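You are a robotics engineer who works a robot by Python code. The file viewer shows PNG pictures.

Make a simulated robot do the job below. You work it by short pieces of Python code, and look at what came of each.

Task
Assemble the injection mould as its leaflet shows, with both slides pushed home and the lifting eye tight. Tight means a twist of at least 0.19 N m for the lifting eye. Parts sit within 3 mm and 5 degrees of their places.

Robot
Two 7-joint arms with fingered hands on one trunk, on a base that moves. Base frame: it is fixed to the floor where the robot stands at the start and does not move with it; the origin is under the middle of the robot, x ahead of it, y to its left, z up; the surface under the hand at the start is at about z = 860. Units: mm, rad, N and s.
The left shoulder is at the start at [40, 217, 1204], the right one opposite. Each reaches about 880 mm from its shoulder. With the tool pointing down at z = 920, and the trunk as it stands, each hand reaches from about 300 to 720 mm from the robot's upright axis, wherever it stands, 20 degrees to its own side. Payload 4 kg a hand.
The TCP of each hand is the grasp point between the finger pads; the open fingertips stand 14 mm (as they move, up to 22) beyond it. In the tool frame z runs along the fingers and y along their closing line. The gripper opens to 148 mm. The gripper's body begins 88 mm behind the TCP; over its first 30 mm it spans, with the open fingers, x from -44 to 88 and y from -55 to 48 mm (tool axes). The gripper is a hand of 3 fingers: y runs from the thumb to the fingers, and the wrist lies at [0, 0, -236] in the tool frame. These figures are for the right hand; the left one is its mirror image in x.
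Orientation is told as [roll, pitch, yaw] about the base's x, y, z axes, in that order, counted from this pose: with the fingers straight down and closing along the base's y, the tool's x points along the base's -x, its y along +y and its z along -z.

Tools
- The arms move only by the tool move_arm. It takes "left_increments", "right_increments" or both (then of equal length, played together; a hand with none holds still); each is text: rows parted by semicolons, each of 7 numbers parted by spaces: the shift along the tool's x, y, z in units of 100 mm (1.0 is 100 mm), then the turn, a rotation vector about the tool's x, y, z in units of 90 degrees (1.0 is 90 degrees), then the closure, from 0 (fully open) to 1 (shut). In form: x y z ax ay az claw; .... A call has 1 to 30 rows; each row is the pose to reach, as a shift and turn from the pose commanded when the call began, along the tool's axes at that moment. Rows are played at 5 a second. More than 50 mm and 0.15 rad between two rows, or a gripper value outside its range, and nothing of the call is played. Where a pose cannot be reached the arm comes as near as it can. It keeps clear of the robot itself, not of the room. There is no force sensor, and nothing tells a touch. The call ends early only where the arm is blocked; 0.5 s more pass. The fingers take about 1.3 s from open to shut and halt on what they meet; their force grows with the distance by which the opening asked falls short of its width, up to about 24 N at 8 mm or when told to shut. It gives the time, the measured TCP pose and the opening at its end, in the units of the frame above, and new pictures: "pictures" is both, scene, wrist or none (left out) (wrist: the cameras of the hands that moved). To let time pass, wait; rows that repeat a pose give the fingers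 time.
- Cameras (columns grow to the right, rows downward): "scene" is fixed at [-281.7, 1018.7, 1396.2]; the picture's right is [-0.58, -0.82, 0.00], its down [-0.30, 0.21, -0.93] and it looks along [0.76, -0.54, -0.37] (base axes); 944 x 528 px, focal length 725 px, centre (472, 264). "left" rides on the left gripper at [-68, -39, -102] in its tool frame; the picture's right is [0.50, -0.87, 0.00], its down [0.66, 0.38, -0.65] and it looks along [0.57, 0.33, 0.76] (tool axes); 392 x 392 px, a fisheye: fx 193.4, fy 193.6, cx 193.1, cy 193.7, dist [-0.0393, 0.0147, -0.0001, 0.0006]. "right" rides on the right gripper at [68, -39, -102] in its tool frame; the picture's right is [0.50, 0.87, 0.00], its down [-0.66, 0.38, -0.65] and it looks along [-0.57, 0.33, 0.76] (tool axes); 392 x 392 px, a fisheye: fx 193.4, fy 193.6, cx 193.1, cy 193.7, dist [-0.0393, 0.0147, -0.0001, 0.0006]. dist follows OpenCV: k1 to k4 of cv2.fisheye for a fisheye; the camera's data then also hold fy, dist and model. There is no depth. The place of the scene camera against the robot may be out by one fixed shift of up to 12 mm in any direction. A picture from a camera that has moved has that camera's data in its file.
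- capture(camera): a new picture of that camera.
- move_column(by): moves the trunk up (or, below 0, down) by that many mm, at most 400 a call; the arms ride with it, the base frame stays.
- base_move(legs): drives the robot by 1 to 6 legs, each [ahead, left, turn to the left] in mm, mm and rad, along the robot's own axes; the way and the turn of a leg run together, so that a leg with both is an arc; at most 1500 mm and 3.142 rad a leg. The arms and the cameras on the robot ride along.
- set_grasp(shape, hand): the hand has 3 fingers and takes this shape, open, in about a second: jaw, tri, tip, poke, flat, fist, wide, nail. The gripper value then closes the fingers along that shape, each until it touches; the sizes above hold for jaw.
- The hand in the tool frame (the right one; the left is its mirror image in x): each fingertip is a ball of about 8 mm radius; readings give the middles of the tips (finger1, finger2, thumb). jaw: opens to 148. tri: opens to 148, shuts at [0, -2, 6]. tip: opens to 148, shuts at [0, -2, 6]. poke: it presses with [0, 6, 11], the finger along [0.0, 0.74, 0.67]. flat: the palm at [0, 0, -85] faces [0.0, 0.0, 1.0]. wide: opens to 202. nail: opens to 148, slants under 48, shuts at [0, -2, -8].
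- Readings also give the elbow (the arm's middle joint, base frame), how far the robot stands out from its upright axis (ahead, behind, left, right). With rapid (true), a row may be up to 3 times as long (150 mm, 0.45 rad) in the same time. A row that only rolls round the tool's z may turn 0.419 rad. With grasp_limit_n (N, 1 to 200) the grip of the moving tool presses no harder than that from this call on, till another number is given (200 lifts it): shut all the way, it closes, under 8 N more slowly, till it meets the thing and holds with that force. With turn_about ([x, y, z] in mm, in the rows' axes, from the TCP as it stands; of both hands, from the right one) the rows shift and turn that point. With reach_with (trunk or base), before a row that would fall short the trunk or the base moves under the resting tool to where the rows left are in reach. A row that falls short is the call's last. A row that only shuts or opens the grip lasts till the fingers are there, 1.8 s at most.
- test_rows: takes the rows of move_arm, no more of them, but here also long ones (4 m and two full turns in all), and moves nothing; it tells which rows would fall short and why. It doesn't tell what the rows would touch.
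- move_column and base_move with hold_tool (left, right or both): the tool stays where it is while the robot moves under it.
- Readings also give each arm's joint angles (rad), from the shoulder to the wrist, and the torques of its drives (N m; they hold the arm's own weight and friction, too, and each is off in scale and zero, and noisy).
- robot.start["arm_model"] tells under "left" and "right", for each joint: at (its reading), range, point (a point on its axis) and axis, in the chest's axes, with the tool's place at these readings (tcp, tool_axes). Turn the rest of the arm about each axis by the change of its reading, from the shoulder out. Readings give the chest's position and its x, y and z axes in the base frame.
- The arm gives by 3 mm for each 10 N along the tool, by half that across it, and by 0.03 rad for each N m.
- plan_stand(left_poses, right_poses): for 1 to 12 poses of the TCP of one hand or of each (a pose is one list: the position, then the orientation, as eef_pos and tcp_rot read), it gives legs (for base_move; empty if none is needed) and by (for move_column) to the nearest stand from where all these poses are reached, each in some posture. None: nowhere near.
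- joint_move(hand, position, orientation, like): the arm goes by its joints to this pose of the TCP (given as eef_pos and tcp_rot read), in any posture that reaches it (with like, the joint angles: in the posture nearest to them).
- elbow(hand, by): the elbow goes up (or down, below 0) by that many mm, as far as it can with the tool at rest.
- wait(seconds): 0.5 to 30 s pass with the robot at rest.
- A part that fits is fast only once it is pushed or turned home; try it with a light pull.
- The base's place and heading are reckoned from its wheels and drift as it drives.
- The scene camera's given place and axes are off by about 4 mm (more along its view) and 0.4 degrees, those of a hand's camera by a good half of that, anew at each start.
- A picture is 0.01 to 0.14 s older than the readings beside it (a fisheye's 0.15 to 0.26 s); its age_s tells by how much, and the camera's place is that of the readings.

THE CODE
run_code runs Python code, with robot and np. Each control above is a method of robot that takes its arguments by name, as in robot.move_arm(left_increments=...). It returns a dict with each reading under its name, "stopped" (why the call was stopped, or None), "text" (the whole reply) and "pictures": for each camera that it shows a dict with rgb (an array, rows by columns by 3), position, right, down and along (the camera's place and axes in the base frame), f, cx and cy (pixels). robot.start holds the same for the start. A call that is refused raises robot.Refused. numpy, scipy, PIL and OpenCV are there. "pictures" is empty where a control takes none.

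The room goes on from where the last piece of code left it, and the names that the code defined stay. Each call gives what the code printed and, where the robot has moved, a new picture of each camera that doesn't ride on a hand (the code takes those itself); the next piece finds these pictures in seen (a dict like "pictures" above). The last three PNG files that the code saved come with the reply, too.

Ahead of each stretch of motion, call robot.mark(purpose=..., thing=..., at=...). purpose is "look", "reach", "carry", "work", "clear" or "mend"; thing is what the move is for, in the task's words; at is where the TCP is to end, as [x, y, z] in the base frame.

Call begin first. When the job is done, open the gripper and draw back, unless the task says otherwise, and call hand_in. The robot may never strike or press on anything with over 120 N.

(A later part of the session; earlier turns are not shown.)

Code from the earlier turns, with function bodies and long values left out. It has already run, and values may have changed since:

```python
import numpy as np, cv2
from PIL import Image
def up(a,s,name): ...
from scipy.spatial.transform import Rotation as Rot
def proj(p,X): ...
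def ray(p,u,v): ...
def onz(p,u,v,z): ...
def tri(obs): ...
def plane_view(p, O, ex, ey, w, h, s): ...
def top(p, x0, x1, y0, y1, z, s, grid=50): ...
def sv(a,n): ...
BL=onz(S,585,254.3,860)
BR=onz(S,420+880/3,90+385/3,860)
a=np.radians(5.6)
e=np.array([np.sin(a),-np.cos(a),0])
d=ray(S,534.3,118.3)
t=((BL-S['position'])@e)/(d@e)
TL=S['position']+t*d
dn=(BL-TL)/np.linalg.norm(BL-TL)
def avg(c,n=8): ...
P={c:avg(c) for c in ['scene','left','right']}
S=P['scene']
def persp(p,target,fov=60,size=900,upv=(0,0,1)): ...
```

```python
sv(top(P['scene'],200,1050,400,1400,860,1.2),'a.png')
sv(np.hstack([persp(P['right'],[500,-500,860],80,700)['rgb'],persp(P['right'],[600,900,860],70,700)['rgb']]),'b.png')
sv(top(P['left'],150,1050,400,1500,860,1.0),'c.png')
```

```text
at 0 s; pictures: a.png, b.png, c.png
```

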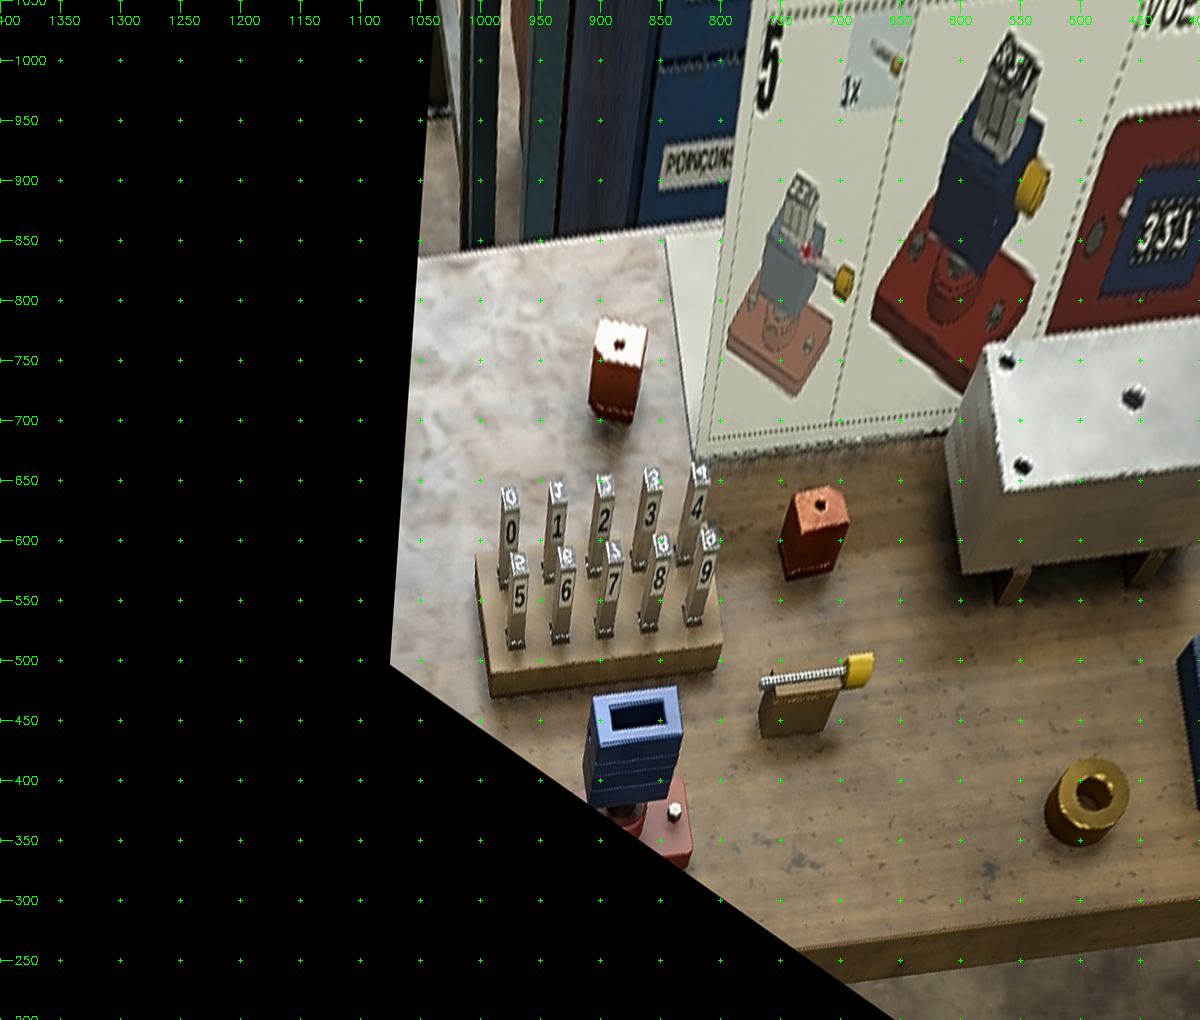

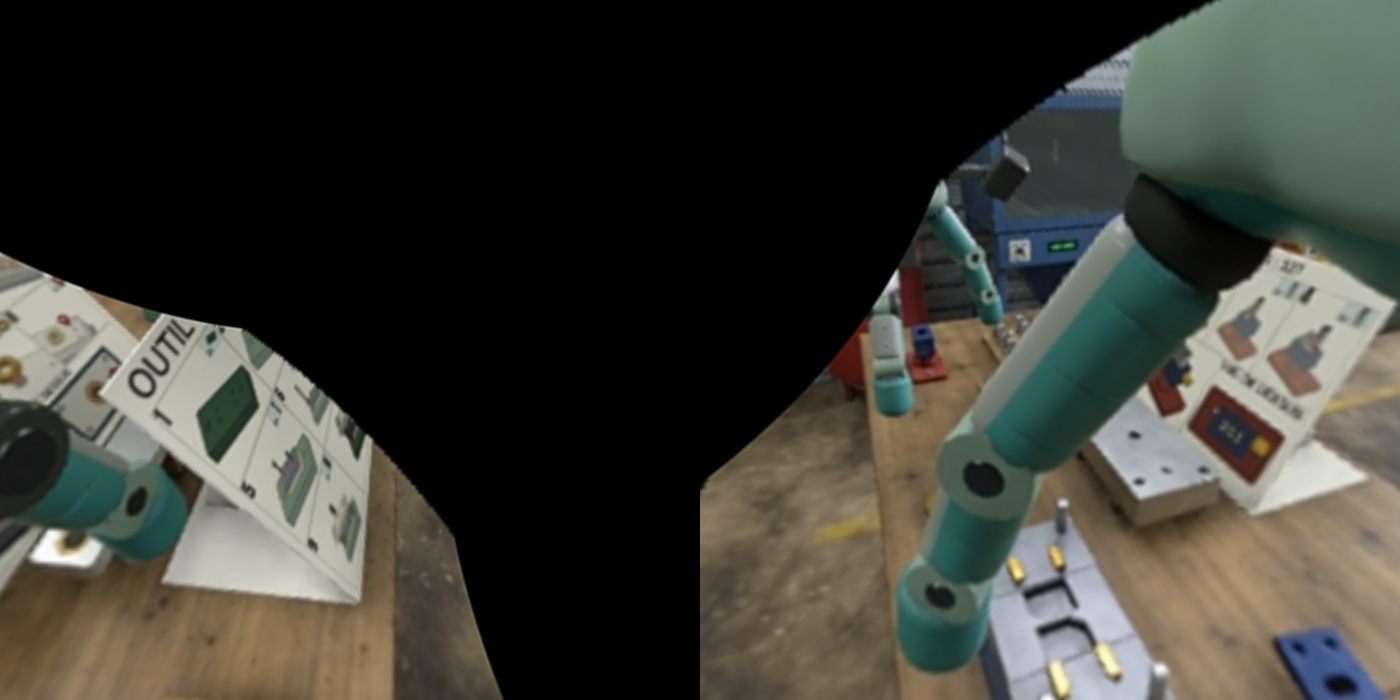

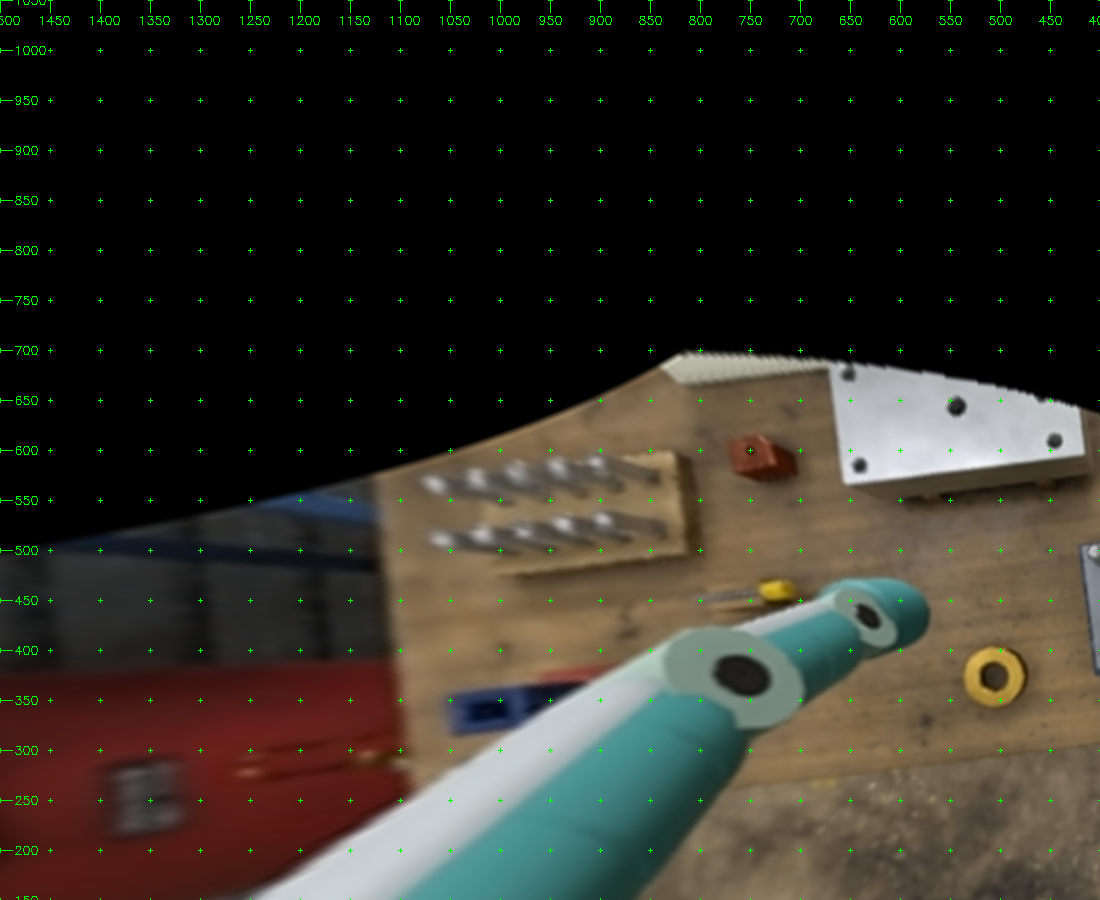

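```python
def crop(p,u0,v0,u1,v1,s,step=10):
    a=p['rgb']
    uu,vv=np.meshgrid(u0+np.arange(int((u1-u0)*s))/s,v0+np.arange(int((v1-v0)*s))/s)
    im=cv2.remap(a,uu.astype(np.float32),vv.astype(np.float32),cv2.INTER_CUBIC).copy()
    if step:
        for u in range(int(np.ceil(u0/step)*step),int(u1),step):
            x=int((u-u0)*s); cv2.putText(im,str(u),(x-12,12),0,0.4,(0,255,0),1)
            for v in range(int(np.ceil(v0/step)*step),int(v1),step):
                cv2.drawMarker(im,(x,int((v-v0)*s)),(0,255,0),cv2.MARKER_CROSS,3,1)
        for v in range(int(np.ceil(v0/step)*step),int(v1),step):
            cv2.putText(im,str(v),(0,int((v-v0)*s)+4),0,0.4,(0,255,0),1)
    return im
sv(crop(S,490,260,670,390,8),'a.png')
sv(crop(P['left'],120,0,280,110,8),'b.png')
sv(crop(P['right'],130,50,320,200,7),'c.png')
```

```text
at 0 s; pictures: a.png, b.png, c.png
```

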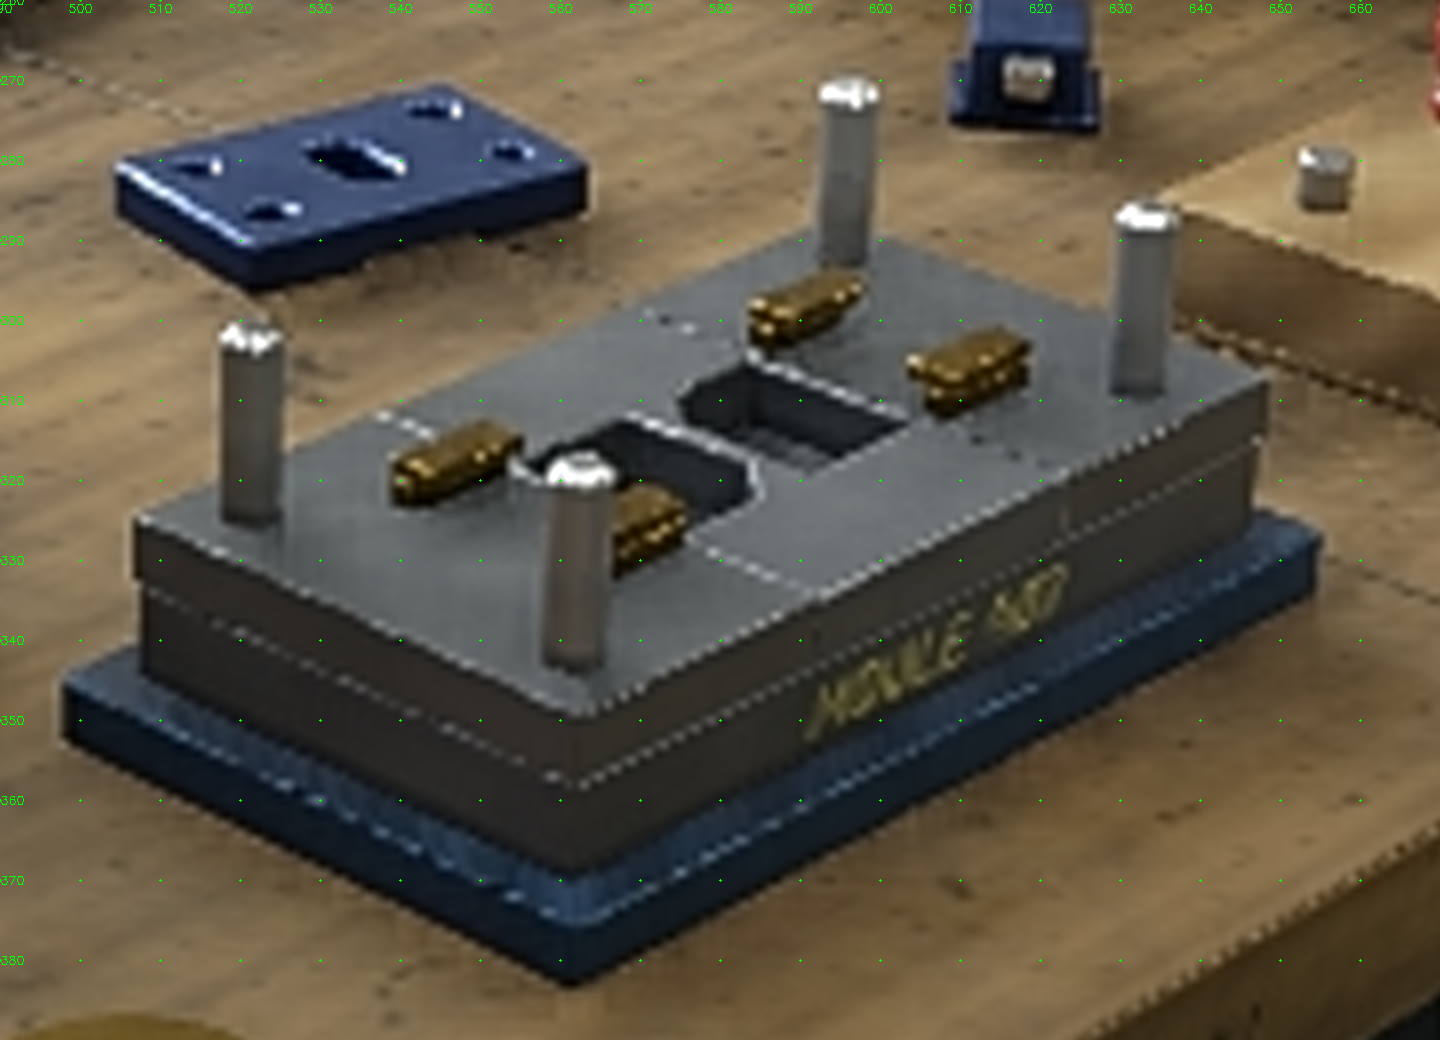

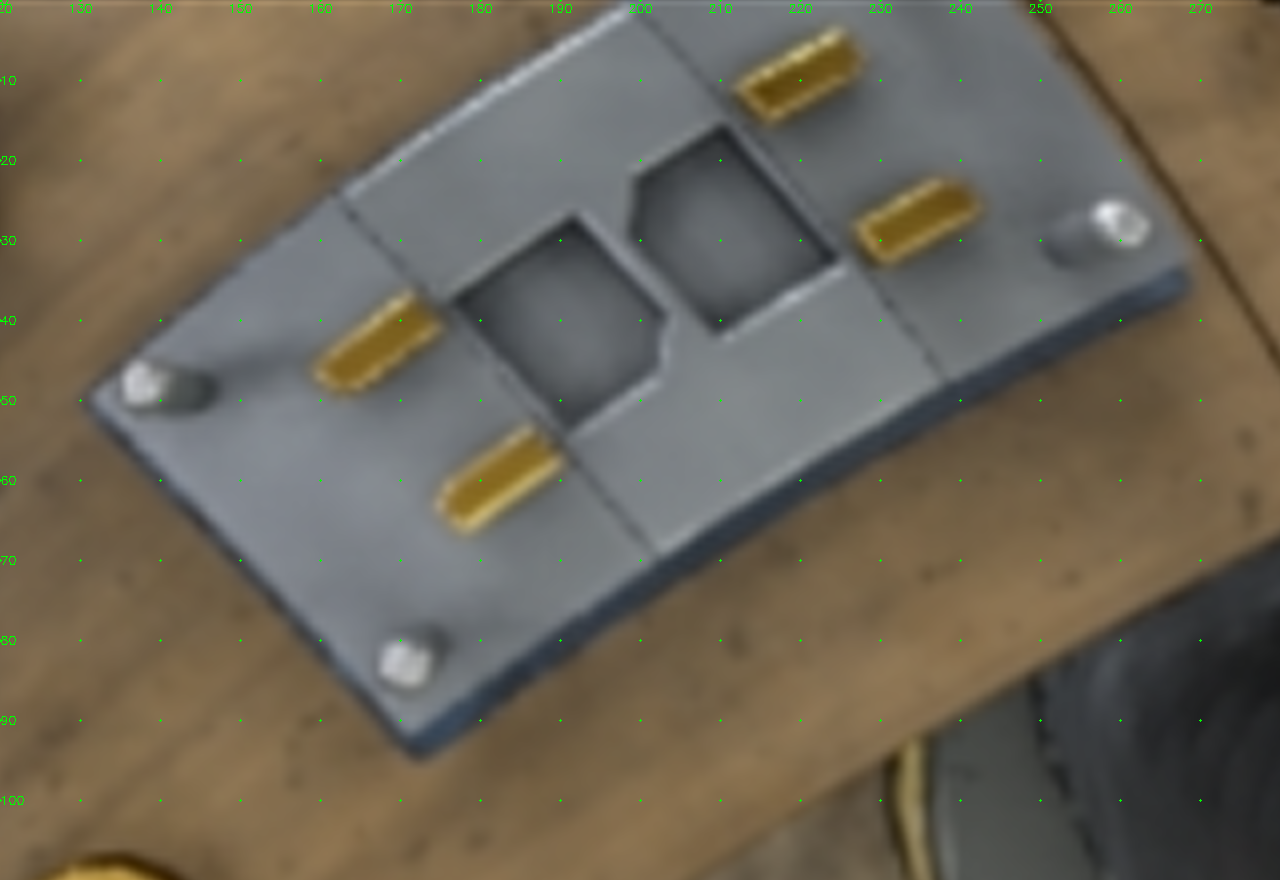

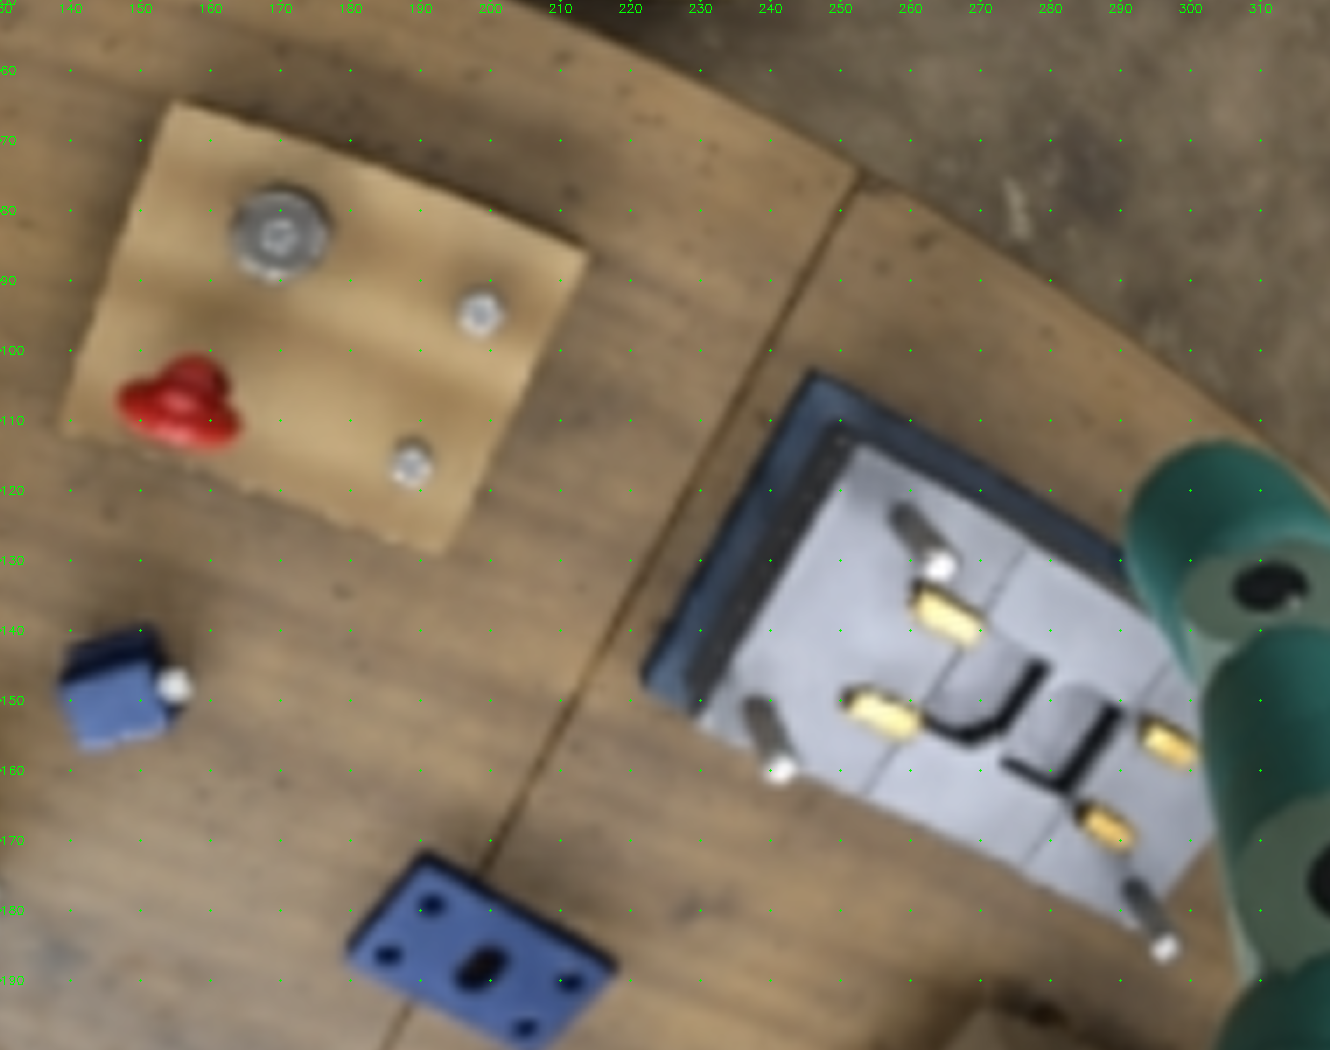

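```python
L=P['left'];Rr=P['right']
np.set_printoptions(precision=1,suppress=True,linewidth=150)
pts={
'pilFL':[(S,521.4,301.8),(L,137.8,47.7),(Rr,296.2,185.3)],
'pilNL':[(S,562.5,318.4),(L,170.6,82.8)],
'pilNR':[(S,633.2,286.6),(L,260.2,27.7),(Rr,264.2,130.8)],
'pilFR':[(S,596,271.3),(Rr,241.2,159.8)],
'seamNR':[(S,623.5,319.3),(L,238.2,48),(Rr,276.5,128.3)],
'seamFL':[(S,536.5,311.3),(L,162.4,24.6),(Rr,276.3,174.6)],
'seamNL':[(S,593,334.2),(L,202.3,69.5)],
'cornNR':[(S,648.3,307.3),(Rr,252.5,113.3)],
'cornNL':[(S,562,349.3),(L,171.5,92)],
'baseNL':[(S,561,383.7),(L,172.6,95)],
'pinF':[(S,655.7,279.5),(Rr,188.6,116.5)],
'pinN':[(S,682,288.4),(Rr,198.5,94.8)],
'bush':[(S,702.6,277.6),(Rr,170,83.6)],
'eyetop':[(S,677.5,253.3),(Rr,155.5,108.5)],
'blkNL':[(S,689,303.6),(Rr,214,86.5)],
'blkFL':[(S,635.8,285.3),(Rr,193,129)],
}
for k,o in pts.items(): print(k,*tri(o))
print(onz(S,660,435,0))
for u,v in [(805,360),(790,450),(822,240)]:
    d=ray(S,u,v); n2=np.array([-d[1],d[0]]); n2/=np.linalg.norm(n2); t=-(S['position'][:2]@d[:2])/(d[:2]@d[:2]); print('col radius',S['position'][:2]@n2,'z',S['position'][2]+t*d[2])
sv(np.hstack([crop(S,115,355,165,400,14),crop(S,258,360,308,405,14)]),'a.png')
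sv(np.hstack([crop(S,600,250,640,285,16),crop(S,660,245,715,280,16)]),'b.png')
```

```text
pilFL [484.  389.5 942.9] [array([-0. ,  0.2]), array([-0.1, -0.8]), array([ 0.4, -0.2])]
pilNL [403.7 379.7 944.9] [array([-0.2, -0.1]), array([0.2, 0.1])]
pilNR [425.2 213.6 944.8] [array([-0.4,  0. ]), array([ 0.2, -0.4]), array([ 0.3, -0.3])]
pilFR [506.7 214.3 944.1] [array([-0.2, -0.2]), array([-0. , -0.3])]
seamNR [405.6 253.5 907.9] [array([-1.3, -0.4]), array([ 0.1, -0.9]), array([ 0.6, -1.2])]
seamFL [502.8 342.1 907.8] [array([ 0.4, -0.3]), array([-0.9, -0. ]), array([-0.1, -0.4])]
seamNL [394.7 326.8 907.9] [array([-0.7, -0. ]), array([0.6, 0.2])]
cornNR [414.  186.4 906.5] [array([-0.3, -0.2]), array([-0. , -0.2])]
cornNL [386.3 393.6 907.4] [array([-0., -0.]), array([0.1, 0. ])]
baseNL [374.6 403.4 860.7] [array([-0.3, -0.1]), array([0.2, 0.1])]
pinF [493.8  78.3 900.7] [array([-0.1, -0.1]), array([ 0. , -0.2])]
pinN [441.9  71.6 900.6] [array([-0.4, -0.2]), array([-0. , -0.4])]
bush [447.6  10.6 903.9] [array([-0.4, -0.2]), array([-0. , -0.4])]
eyetop [502.4  11.4 931.6] [array([1.3, 0.5]), array([0.1, 1.2])]
blkNL [411.   90.2 888.8] [array([-0.9, -0.3]), array([-0. , -0.7])]
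blkFL [517.8 102.5 887.7] [array([-0.7, -0.4]), array([-0. , -0.6])]
[1000.2 -636.3    0. ]
col radius 217.39539393426026 z 884.0101533352838
col radius 214.30561210178135 z 729.8629783183612
col radius 224.6453542118553 z 1066.2727382682347
at 0 s; pictures: a.png, b.png
```

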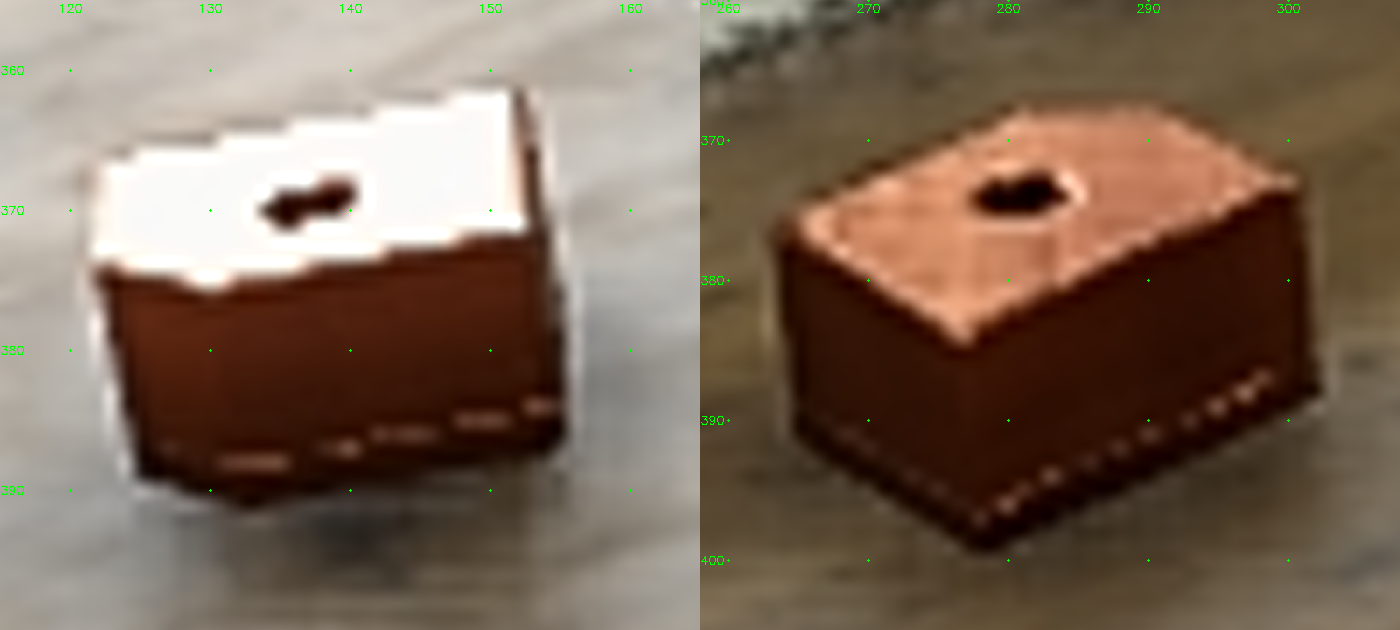

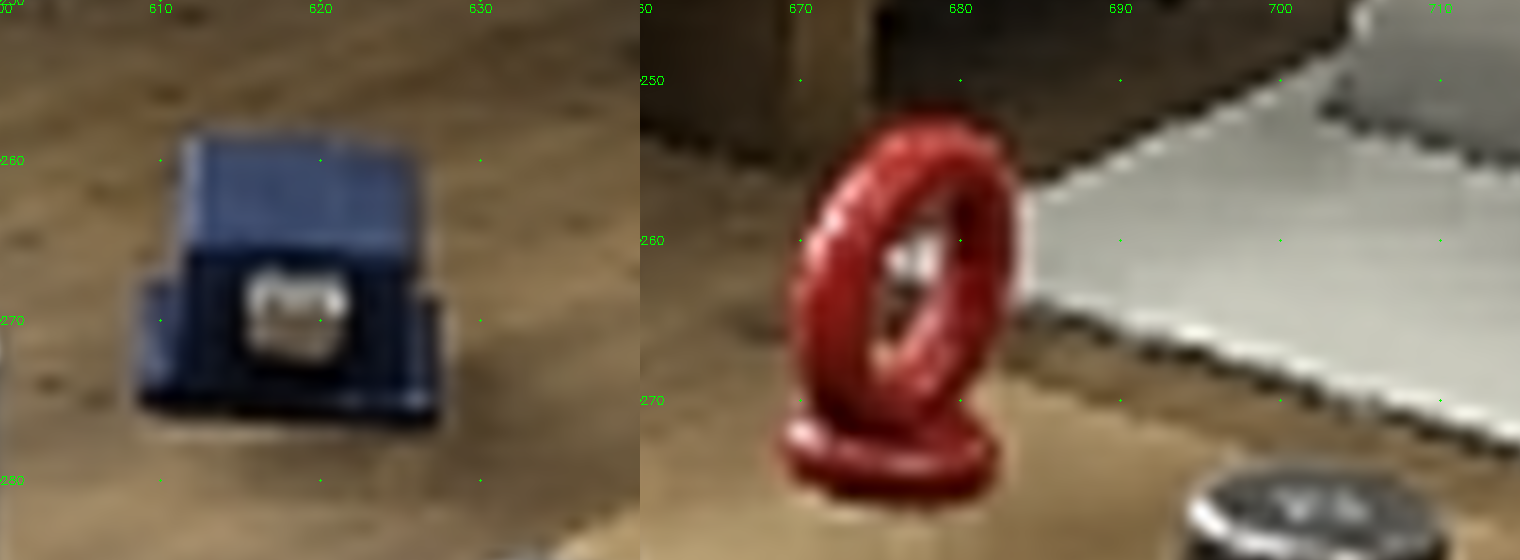

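```python
def height(p,base_uv,top_uv,z0):
    B=onz(p,*base_uv,z0); d=ray(p,*top_uv); t=((B-p['position'])[:2]@d[:2])/(d[:2]@d[:2]); return B,p['position'][2]+t*d[2]-z0
print(height(S,(278,399.3),(276.8,384.7),860.5))
print(height(S,(302.3,388.3),(301,373.2),860.5))
for uv in [(276.8,384.7),(301,373.2),(290.5,367.5),(281,367.8),(263.7,376),(281,373.7)]: print(onz(S,*uv,882))
print()
for uv in [(121.5,374.3),(130,375.6),(153.5,371.5),(152.5,361.3),(121.5,366.7),(137,369.5)]: print(onz(S,*uv,882))
print('pocket depth',height(S,(583.8,313.7),(583.7,305.3),895))
print('gib',height(S,(607.3,312),(607,306.5),907.5))
print('slide',height(S,(611.5,276),(611.5,265.5),860.5))
for uv in [(611.3,265.5),(626.3,266.2),(626,259.7),(611.3,258.3)]: print(onz(S,*uv,880))
for uv in [(608.5,275.7),(627.6,276.6)]: print(onz(S,*uv,860.5))
sv(top(L,380,520,170,410,907.5,5.5,10),'a.png')
sv(np.hstack([top(S,550,630,690,770,882,8,10),top(S,680,760,850,930,882,8,10)]),'b.png')
sv(np.hstack([top(S,580,680,-20,80,880,7,10),top(Rr,580,680,-20,80,880,7,10)]),'c.png')
```

```text
(array([565.8, 745.4, 860.5]), np.float64(22.8006478480944))
(array([573.5, 707. , 860.5]), np.float64(24.12255267333694))
[567.8 744.1 882. ]
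[577.8 705.1 882. ]
[601.3 711.  882. ]
[608.2 722.3 882. ]
[600.3 750.4 882. ]
[592.5 728.5 882. ]

[718.5 910.3 882. ]
[707.9 901.4 882. ]
[701.  872.1 882. ]
[732.3 866.3 882. ]
[741.2 905.9 882. ]
[720.2 889.7 882. ]
pocket depth (array([472.4, 269.5, 895. ]), np.float64(14.696514992237098))
gib (array([436.9, 253.8, 907.5]), np.float64(9.382797871117418))
slide (array([616.9,  58.3, 860.5]), np.float64(21.613002089318343))
[621.9  55.7 880. ]
[602.8  34.8 880. ]
[627.2  10.  880. ]
[649.2  28.1 880. ]
[621.3  61.9 860.5]
[597.   35.2 860.5]
at 0 s; pictures: a.png, b.png, c.png
```

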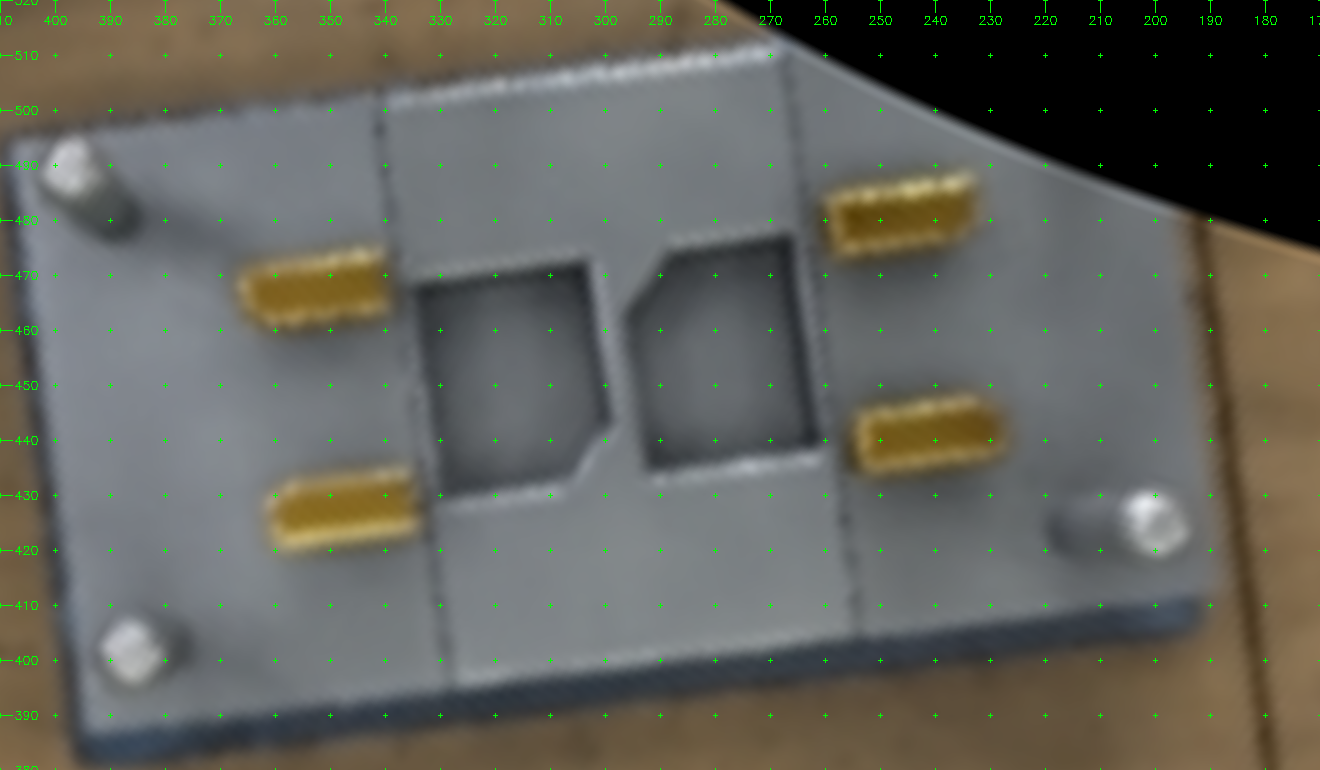

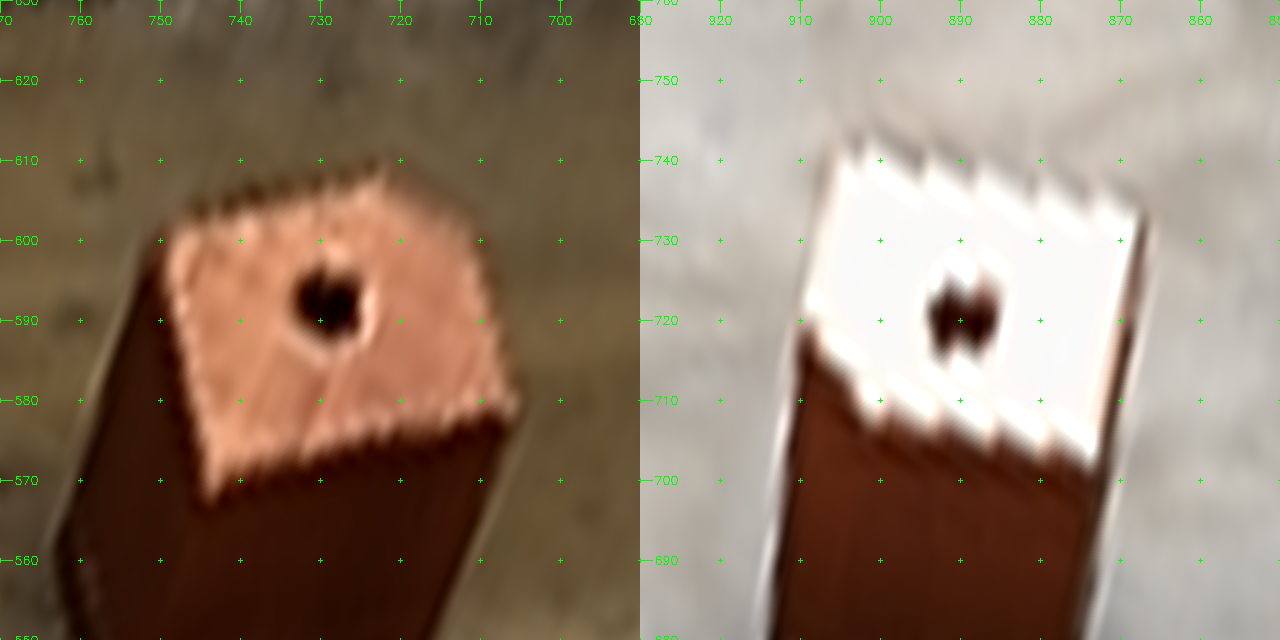

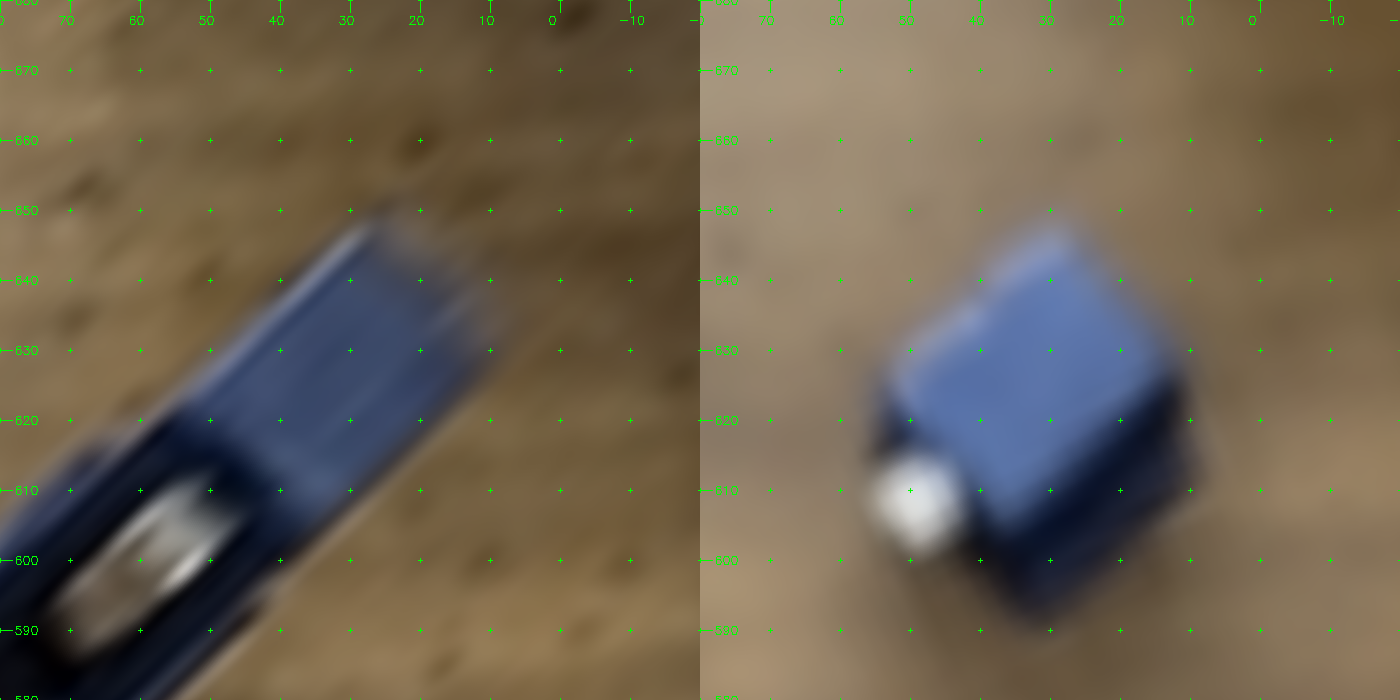

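```python
from scipy.spatial.transform import Slerp
R0=np.diag([-1.,1,-1])
def Rtool(rpy): return Rot.from_euler('xyz',rpy).as_matrix()@R0
def Ryaw(deg,roll=0,pitch=0): return Rtool(np.radians([roll,pitch,deg]))
def rpy(R): return Rot.from_matrix(R@R0).as_euler('xyz')
ST=dict(robot.start); GR={'left':0.,'right':0.}
def upd(r):
    for k,v in r.items():
        if k!='pictures': ST[k]=v
    return r
def pose(h): return np.array(ST[h+'_eef_pos'],float),Rtool(ST[h+'_tcp_rot'])
def path(h,wps,v=42,w=0.135,blend=40,n=None,ease=True,start=None):
    """wps: list of (pos,R or None,grip or None[,speed]); returns list of (pos,R,grip) for rows"""
    p,R=start if start is not None else pose(h); g=GR[h]
    Ps=[p];Rs=[R];Gs=[g];T=[0]
    for wp in wps:
        q=np.array(wp[0],float) if wp[0] is not None else Ps[-1]; Q=wp[1] if len(wp)>1 and wp[1] is not None else Rs[-1]; gg=wp[2] if len(wp)>2 and wp[2] is not None else Gs[-1]
        vv=wp[3] if len(wp)>3 else v
        ang=Rot.from_matrix(Q@Rs[-1].T).magnitude()
        T.append(T[-1]+max(np.linalg.norm(q-Ps[-1])/vv,ang/w,abs(gg-Gs[-1])/0.15,1e-3)); Ps.append(q);Rs.append(Q);Gs.append(gg)
    T=np.array(T);Ps=np.array(Ps);sl=Slerp(T,Rot.from_matrix(Rs))
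    lin=lambda t:np.array([np.interp(t,T,Ps[:,i]) for i in range(3)])
    def pos(t):
        for k in range(1,len(T)-1):
            la=np.linalg.norm(Ps[k]-Ps[k-1]);lb=np.linalg.norm(Ps[k+1]-Ps[k])
            if la<1e-6 or lb<1e-6: continue
            ta=(T[k]-T[k-1])*min(0.5,blend/la); tb=(T[k+1]-T[k])*min(0.5,blend/lb)
            if T[k]-ta<t<T[k]+tb:
                s=0.5*(t-T[k]+ta)/ta if t<T[k] else 0.5+0.5*(t-T[k])/tb
                return (1-s)**2*lin(T[k]-ta)+2*s*(1-s)*Ps[k]+s*s*lin(T[k]+tb)
        return lin(t)
    N=int(np.ceil(T[-1]+(1.4 if ease and T[-1]>2 else 0)-1e-6)) if n is None else n
    N=max(N,1); wt=np.ones(N)
    if ease and N>=4: wt[0]=0.55; wt[-1]=0.35; wt[-2]=0.75
    ts=np.clip(np.cumsum(wt)/wt.sum()*T[-1],0,T[-1])
    return [(pos(t),sl(t).as_matrix(),float(np.interp(t,T,Gs))) for t in ts]
def rows(h,lst,start=None):
    p,R=start if start is not None else pose(h); out=[]
    for q,Q,g in lst:
        d=R.T@(q-p)/100; rv=Rot.from_matrix(R.T@Q).as_rotvec()/(np.pi/2)
        out.append(' '.join('%.5f'%x for x in [*d,*rv,g]))
    return '; '.join(out)
def show(hs=('left','right')):
    for h in hs:
        print(h,np.array(ST[h+'_eef_pos']),'rpy',np.round(np.degrees(ST[h+'_tcp_rot']),2).tolist(),'w',ST[h+'_grip_width'],'tips',ST[h+'_fingertips'],'q',np.round(ST[h+'_joint angles'],2).tolist(),'elb',ST[h+'_elbow'])
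    print('t',ST['time_s'],'base',ST['robot x, y, heading'],'chest',ST['chest position'],'stopped',ST['stopped'])
def mk(left=None,right=None,**kw):
    ls={h:path(h,w,**kw) for h,w in (('left',left),('right',right)) if w}
    N=max(len(l) for l in ls.values()); kw.pop('n',None)
    return {h:(l if len(l)==N else path(h,{'left':left,'right':right}[h],n=N,**kw)) for h,l in ls.items()}
def test(left=None,right=None,**kw):
    ls=mk(left,right,**kw); r=robot.test_rows(**{h+'_increments':rows(h,l) for h,l in ls.items()}); print([len(l) for l in ls.values()],r['text'])
def play(ls,**extra):
    r=robot.move_arm(**{h+'_increments':rows(h,l) for h,l in ls.items()},**extra)
    for h,l in ls.items(): GR[h]=l[-1][2]
    upd(r); show(ls.keys())
    if r['stopped']: print('TEXT',r['text'])
    return r
def go(left=None,right=None,extra={},**kw): return play(mk(left,right,**kw),**extra)
PIC=[]
def cap(h,n=4):
    p=avg(h,n); p['hand']=h
    if h!='scene':
        p['tcp'],p['R']=pose(h); p['tips']=np.array(ST[h+'_fingertips']); p['base']=tuple(ST['robot x, y, heading'])
    PIC.append(p); print('pic',len(PIC)-1,h); return p
for h in ('left','right'):
    p=P[h]; p['hand']=h; p['tcp'],p['R']=pose(h); p['tips']=np.array(ST[h+'_fingertips']); p['base']=tuple(ST['robot x, y, heading']); PIC.append(p)
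test(right=[([590,-360,1220],Ryaw(-70))])
```

```text
[13] every row is in reach
right fingertips at the last pose, as now bent (base frame): [[604.0, -280.0, 1215.0], [653.0, -413.0, 1215.0], [513.0, -389.0, 1215.0]]
at 0 s; pictures: scene
```

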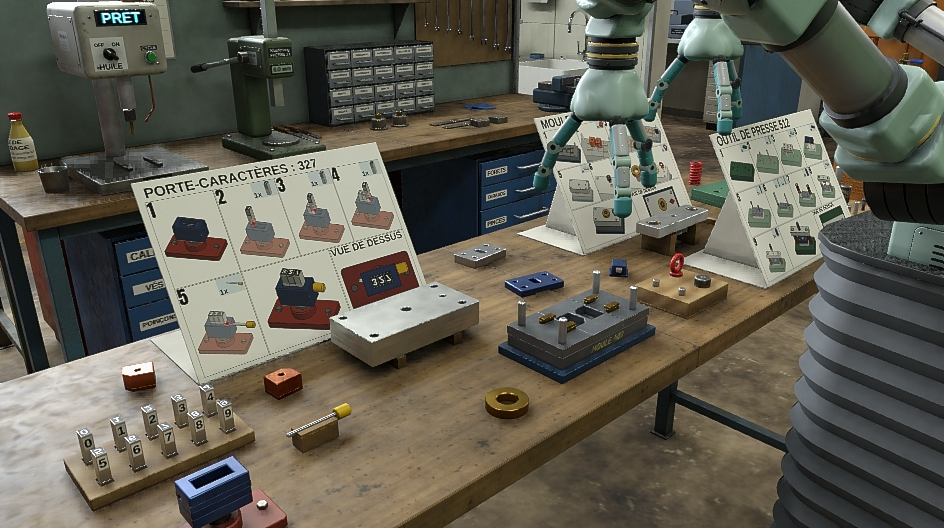

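```python
robot.mark(purpose='look',thing='leaflet of the injection mould and the second slide',at=[620,-170,1200])
r=go(right=[([620,-170,1200],Ryaw(-28))])
p=cap('right',8)
sv(plane_view(p,TL-10*e-10*dn,e,dn,420,330,3),'a.png')
up(p['rgb'],2.5,'b.png')
```

```text
right [ 620.9 -171.3 1200.5] rpy [-0.34, 0.0, -27.9] w 148.0 tips [[71.3, 41.1, 6.0], [-70.9, 41.2, 5.4], [-0.2, -81.8, 5.7]] q [2.07, 0.23, -1.92, 0.74, -1.88, 2.23, 1.74] elb [364.5, -273.2, 1367.1]
t 3.3 base [-2.5, -1.7, 0.003] chest [5.3, 2.1, 1204.1] stopped None
pic 2 right
at 3 s; pictures: scene, a.png, b.png
```

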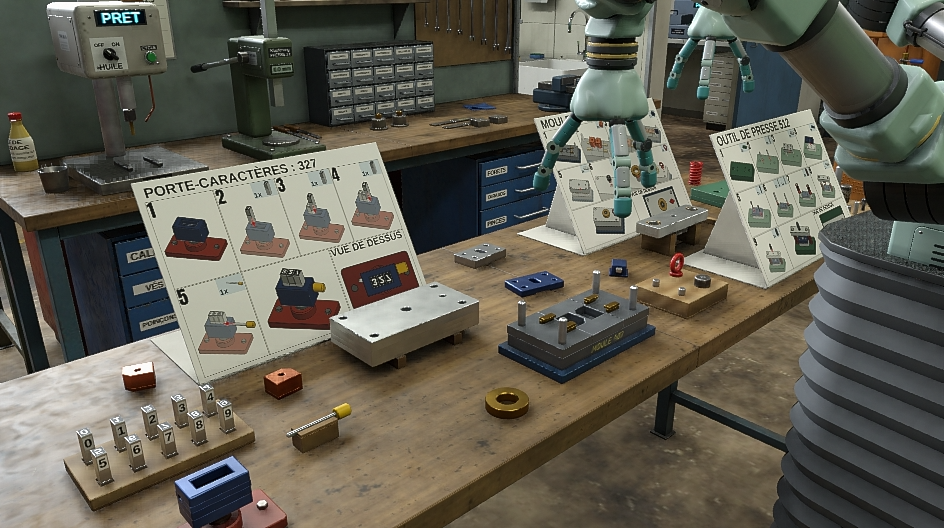

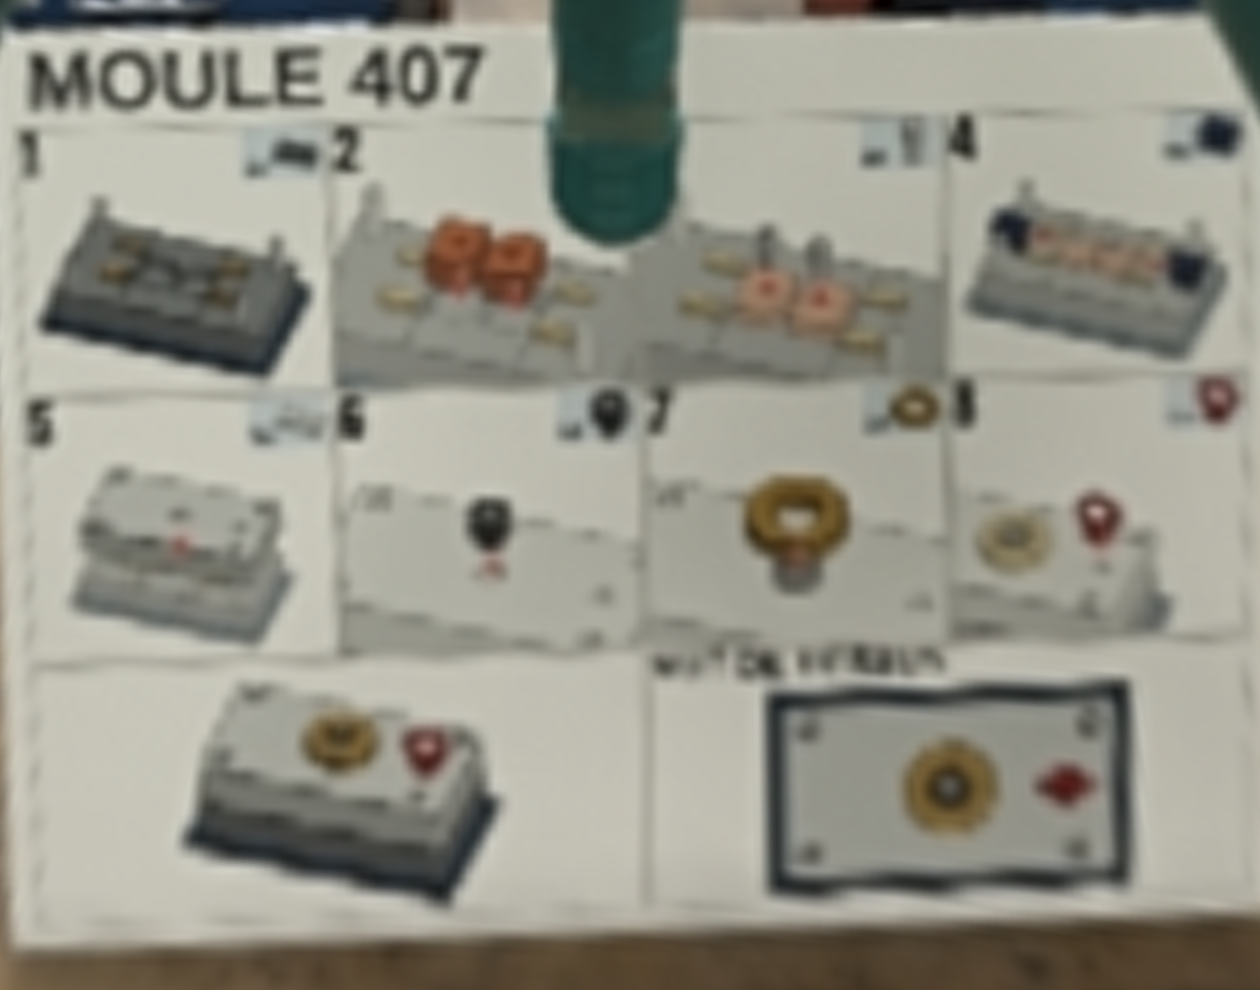

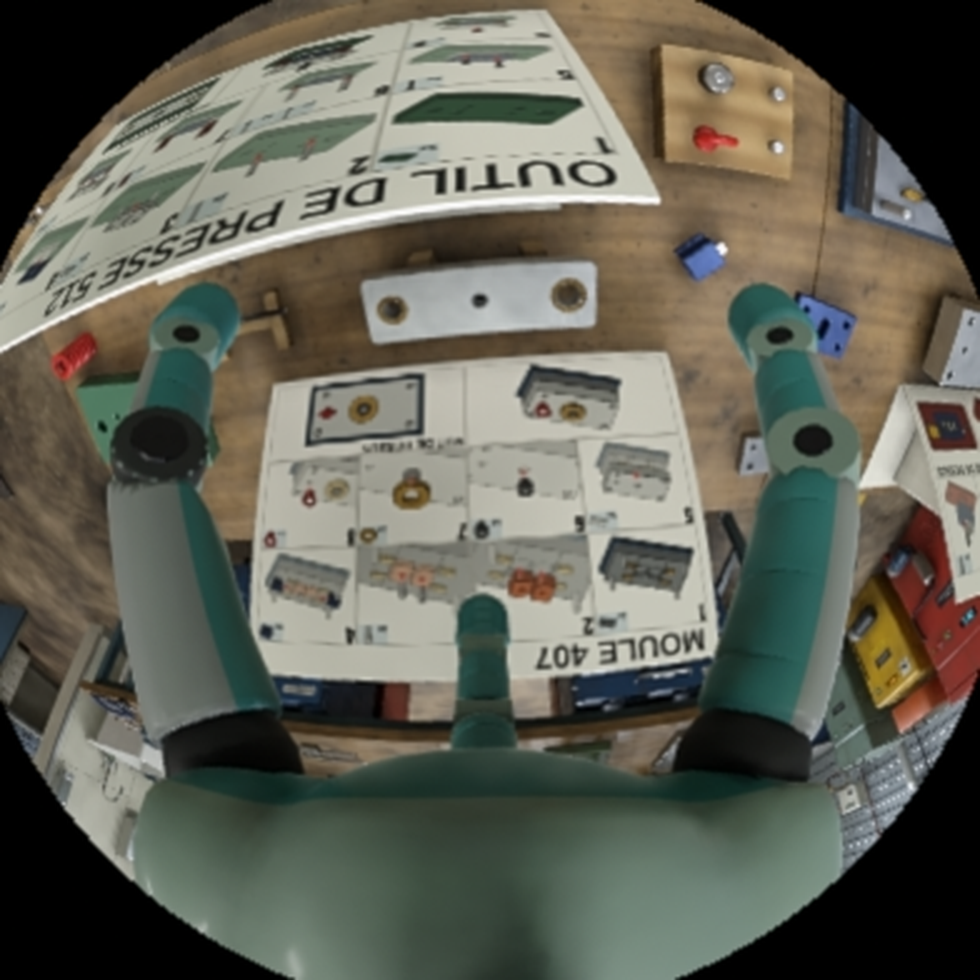

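```python
sv(top(PIC[2],350,1050,-950,300,860,1.1),'c.png')
wp=[([500,-520,1210],Ryaw(-85))]
test(right=wp)
robot.mark(purpose='look',thing='second slide',at=[500,-520,1210])
r=go(right=wp)
p=cap('right',6)
up(p['rgb'],2.5,'b.png')
sv(top(p,300,1050,-1050,-100,860,1.3),'a.png')
```

```text
[11] every row is in reach
right fingertips at the last pose, as now bent (base frame): [[533.0, -445.0, 1202.0], [545.0, -586.0, 1202.0], [417.0, -526.0, 1202.0]]
right [ 497.5 -519.8 1206.2] rpy [0.17, 0.4, -85.2] w 148.0 tips [[71.3, 41.1, 6.0], [-70.9, 41.2, 5.4], [-0.2, -81.8, 5.7]] q [2.32, 0.92, -2.13, 1.0, -2.11, 2.35, 2.18] elb [226.0, -491.0, 1357.7]
t 6.4 base [-2.5, -1.7, 0.003] chest [4.5, 0.6, 1202.5] stopped None
pic 3 right
at 6 s; pictures: scene, c.png, b.png, a.png
```

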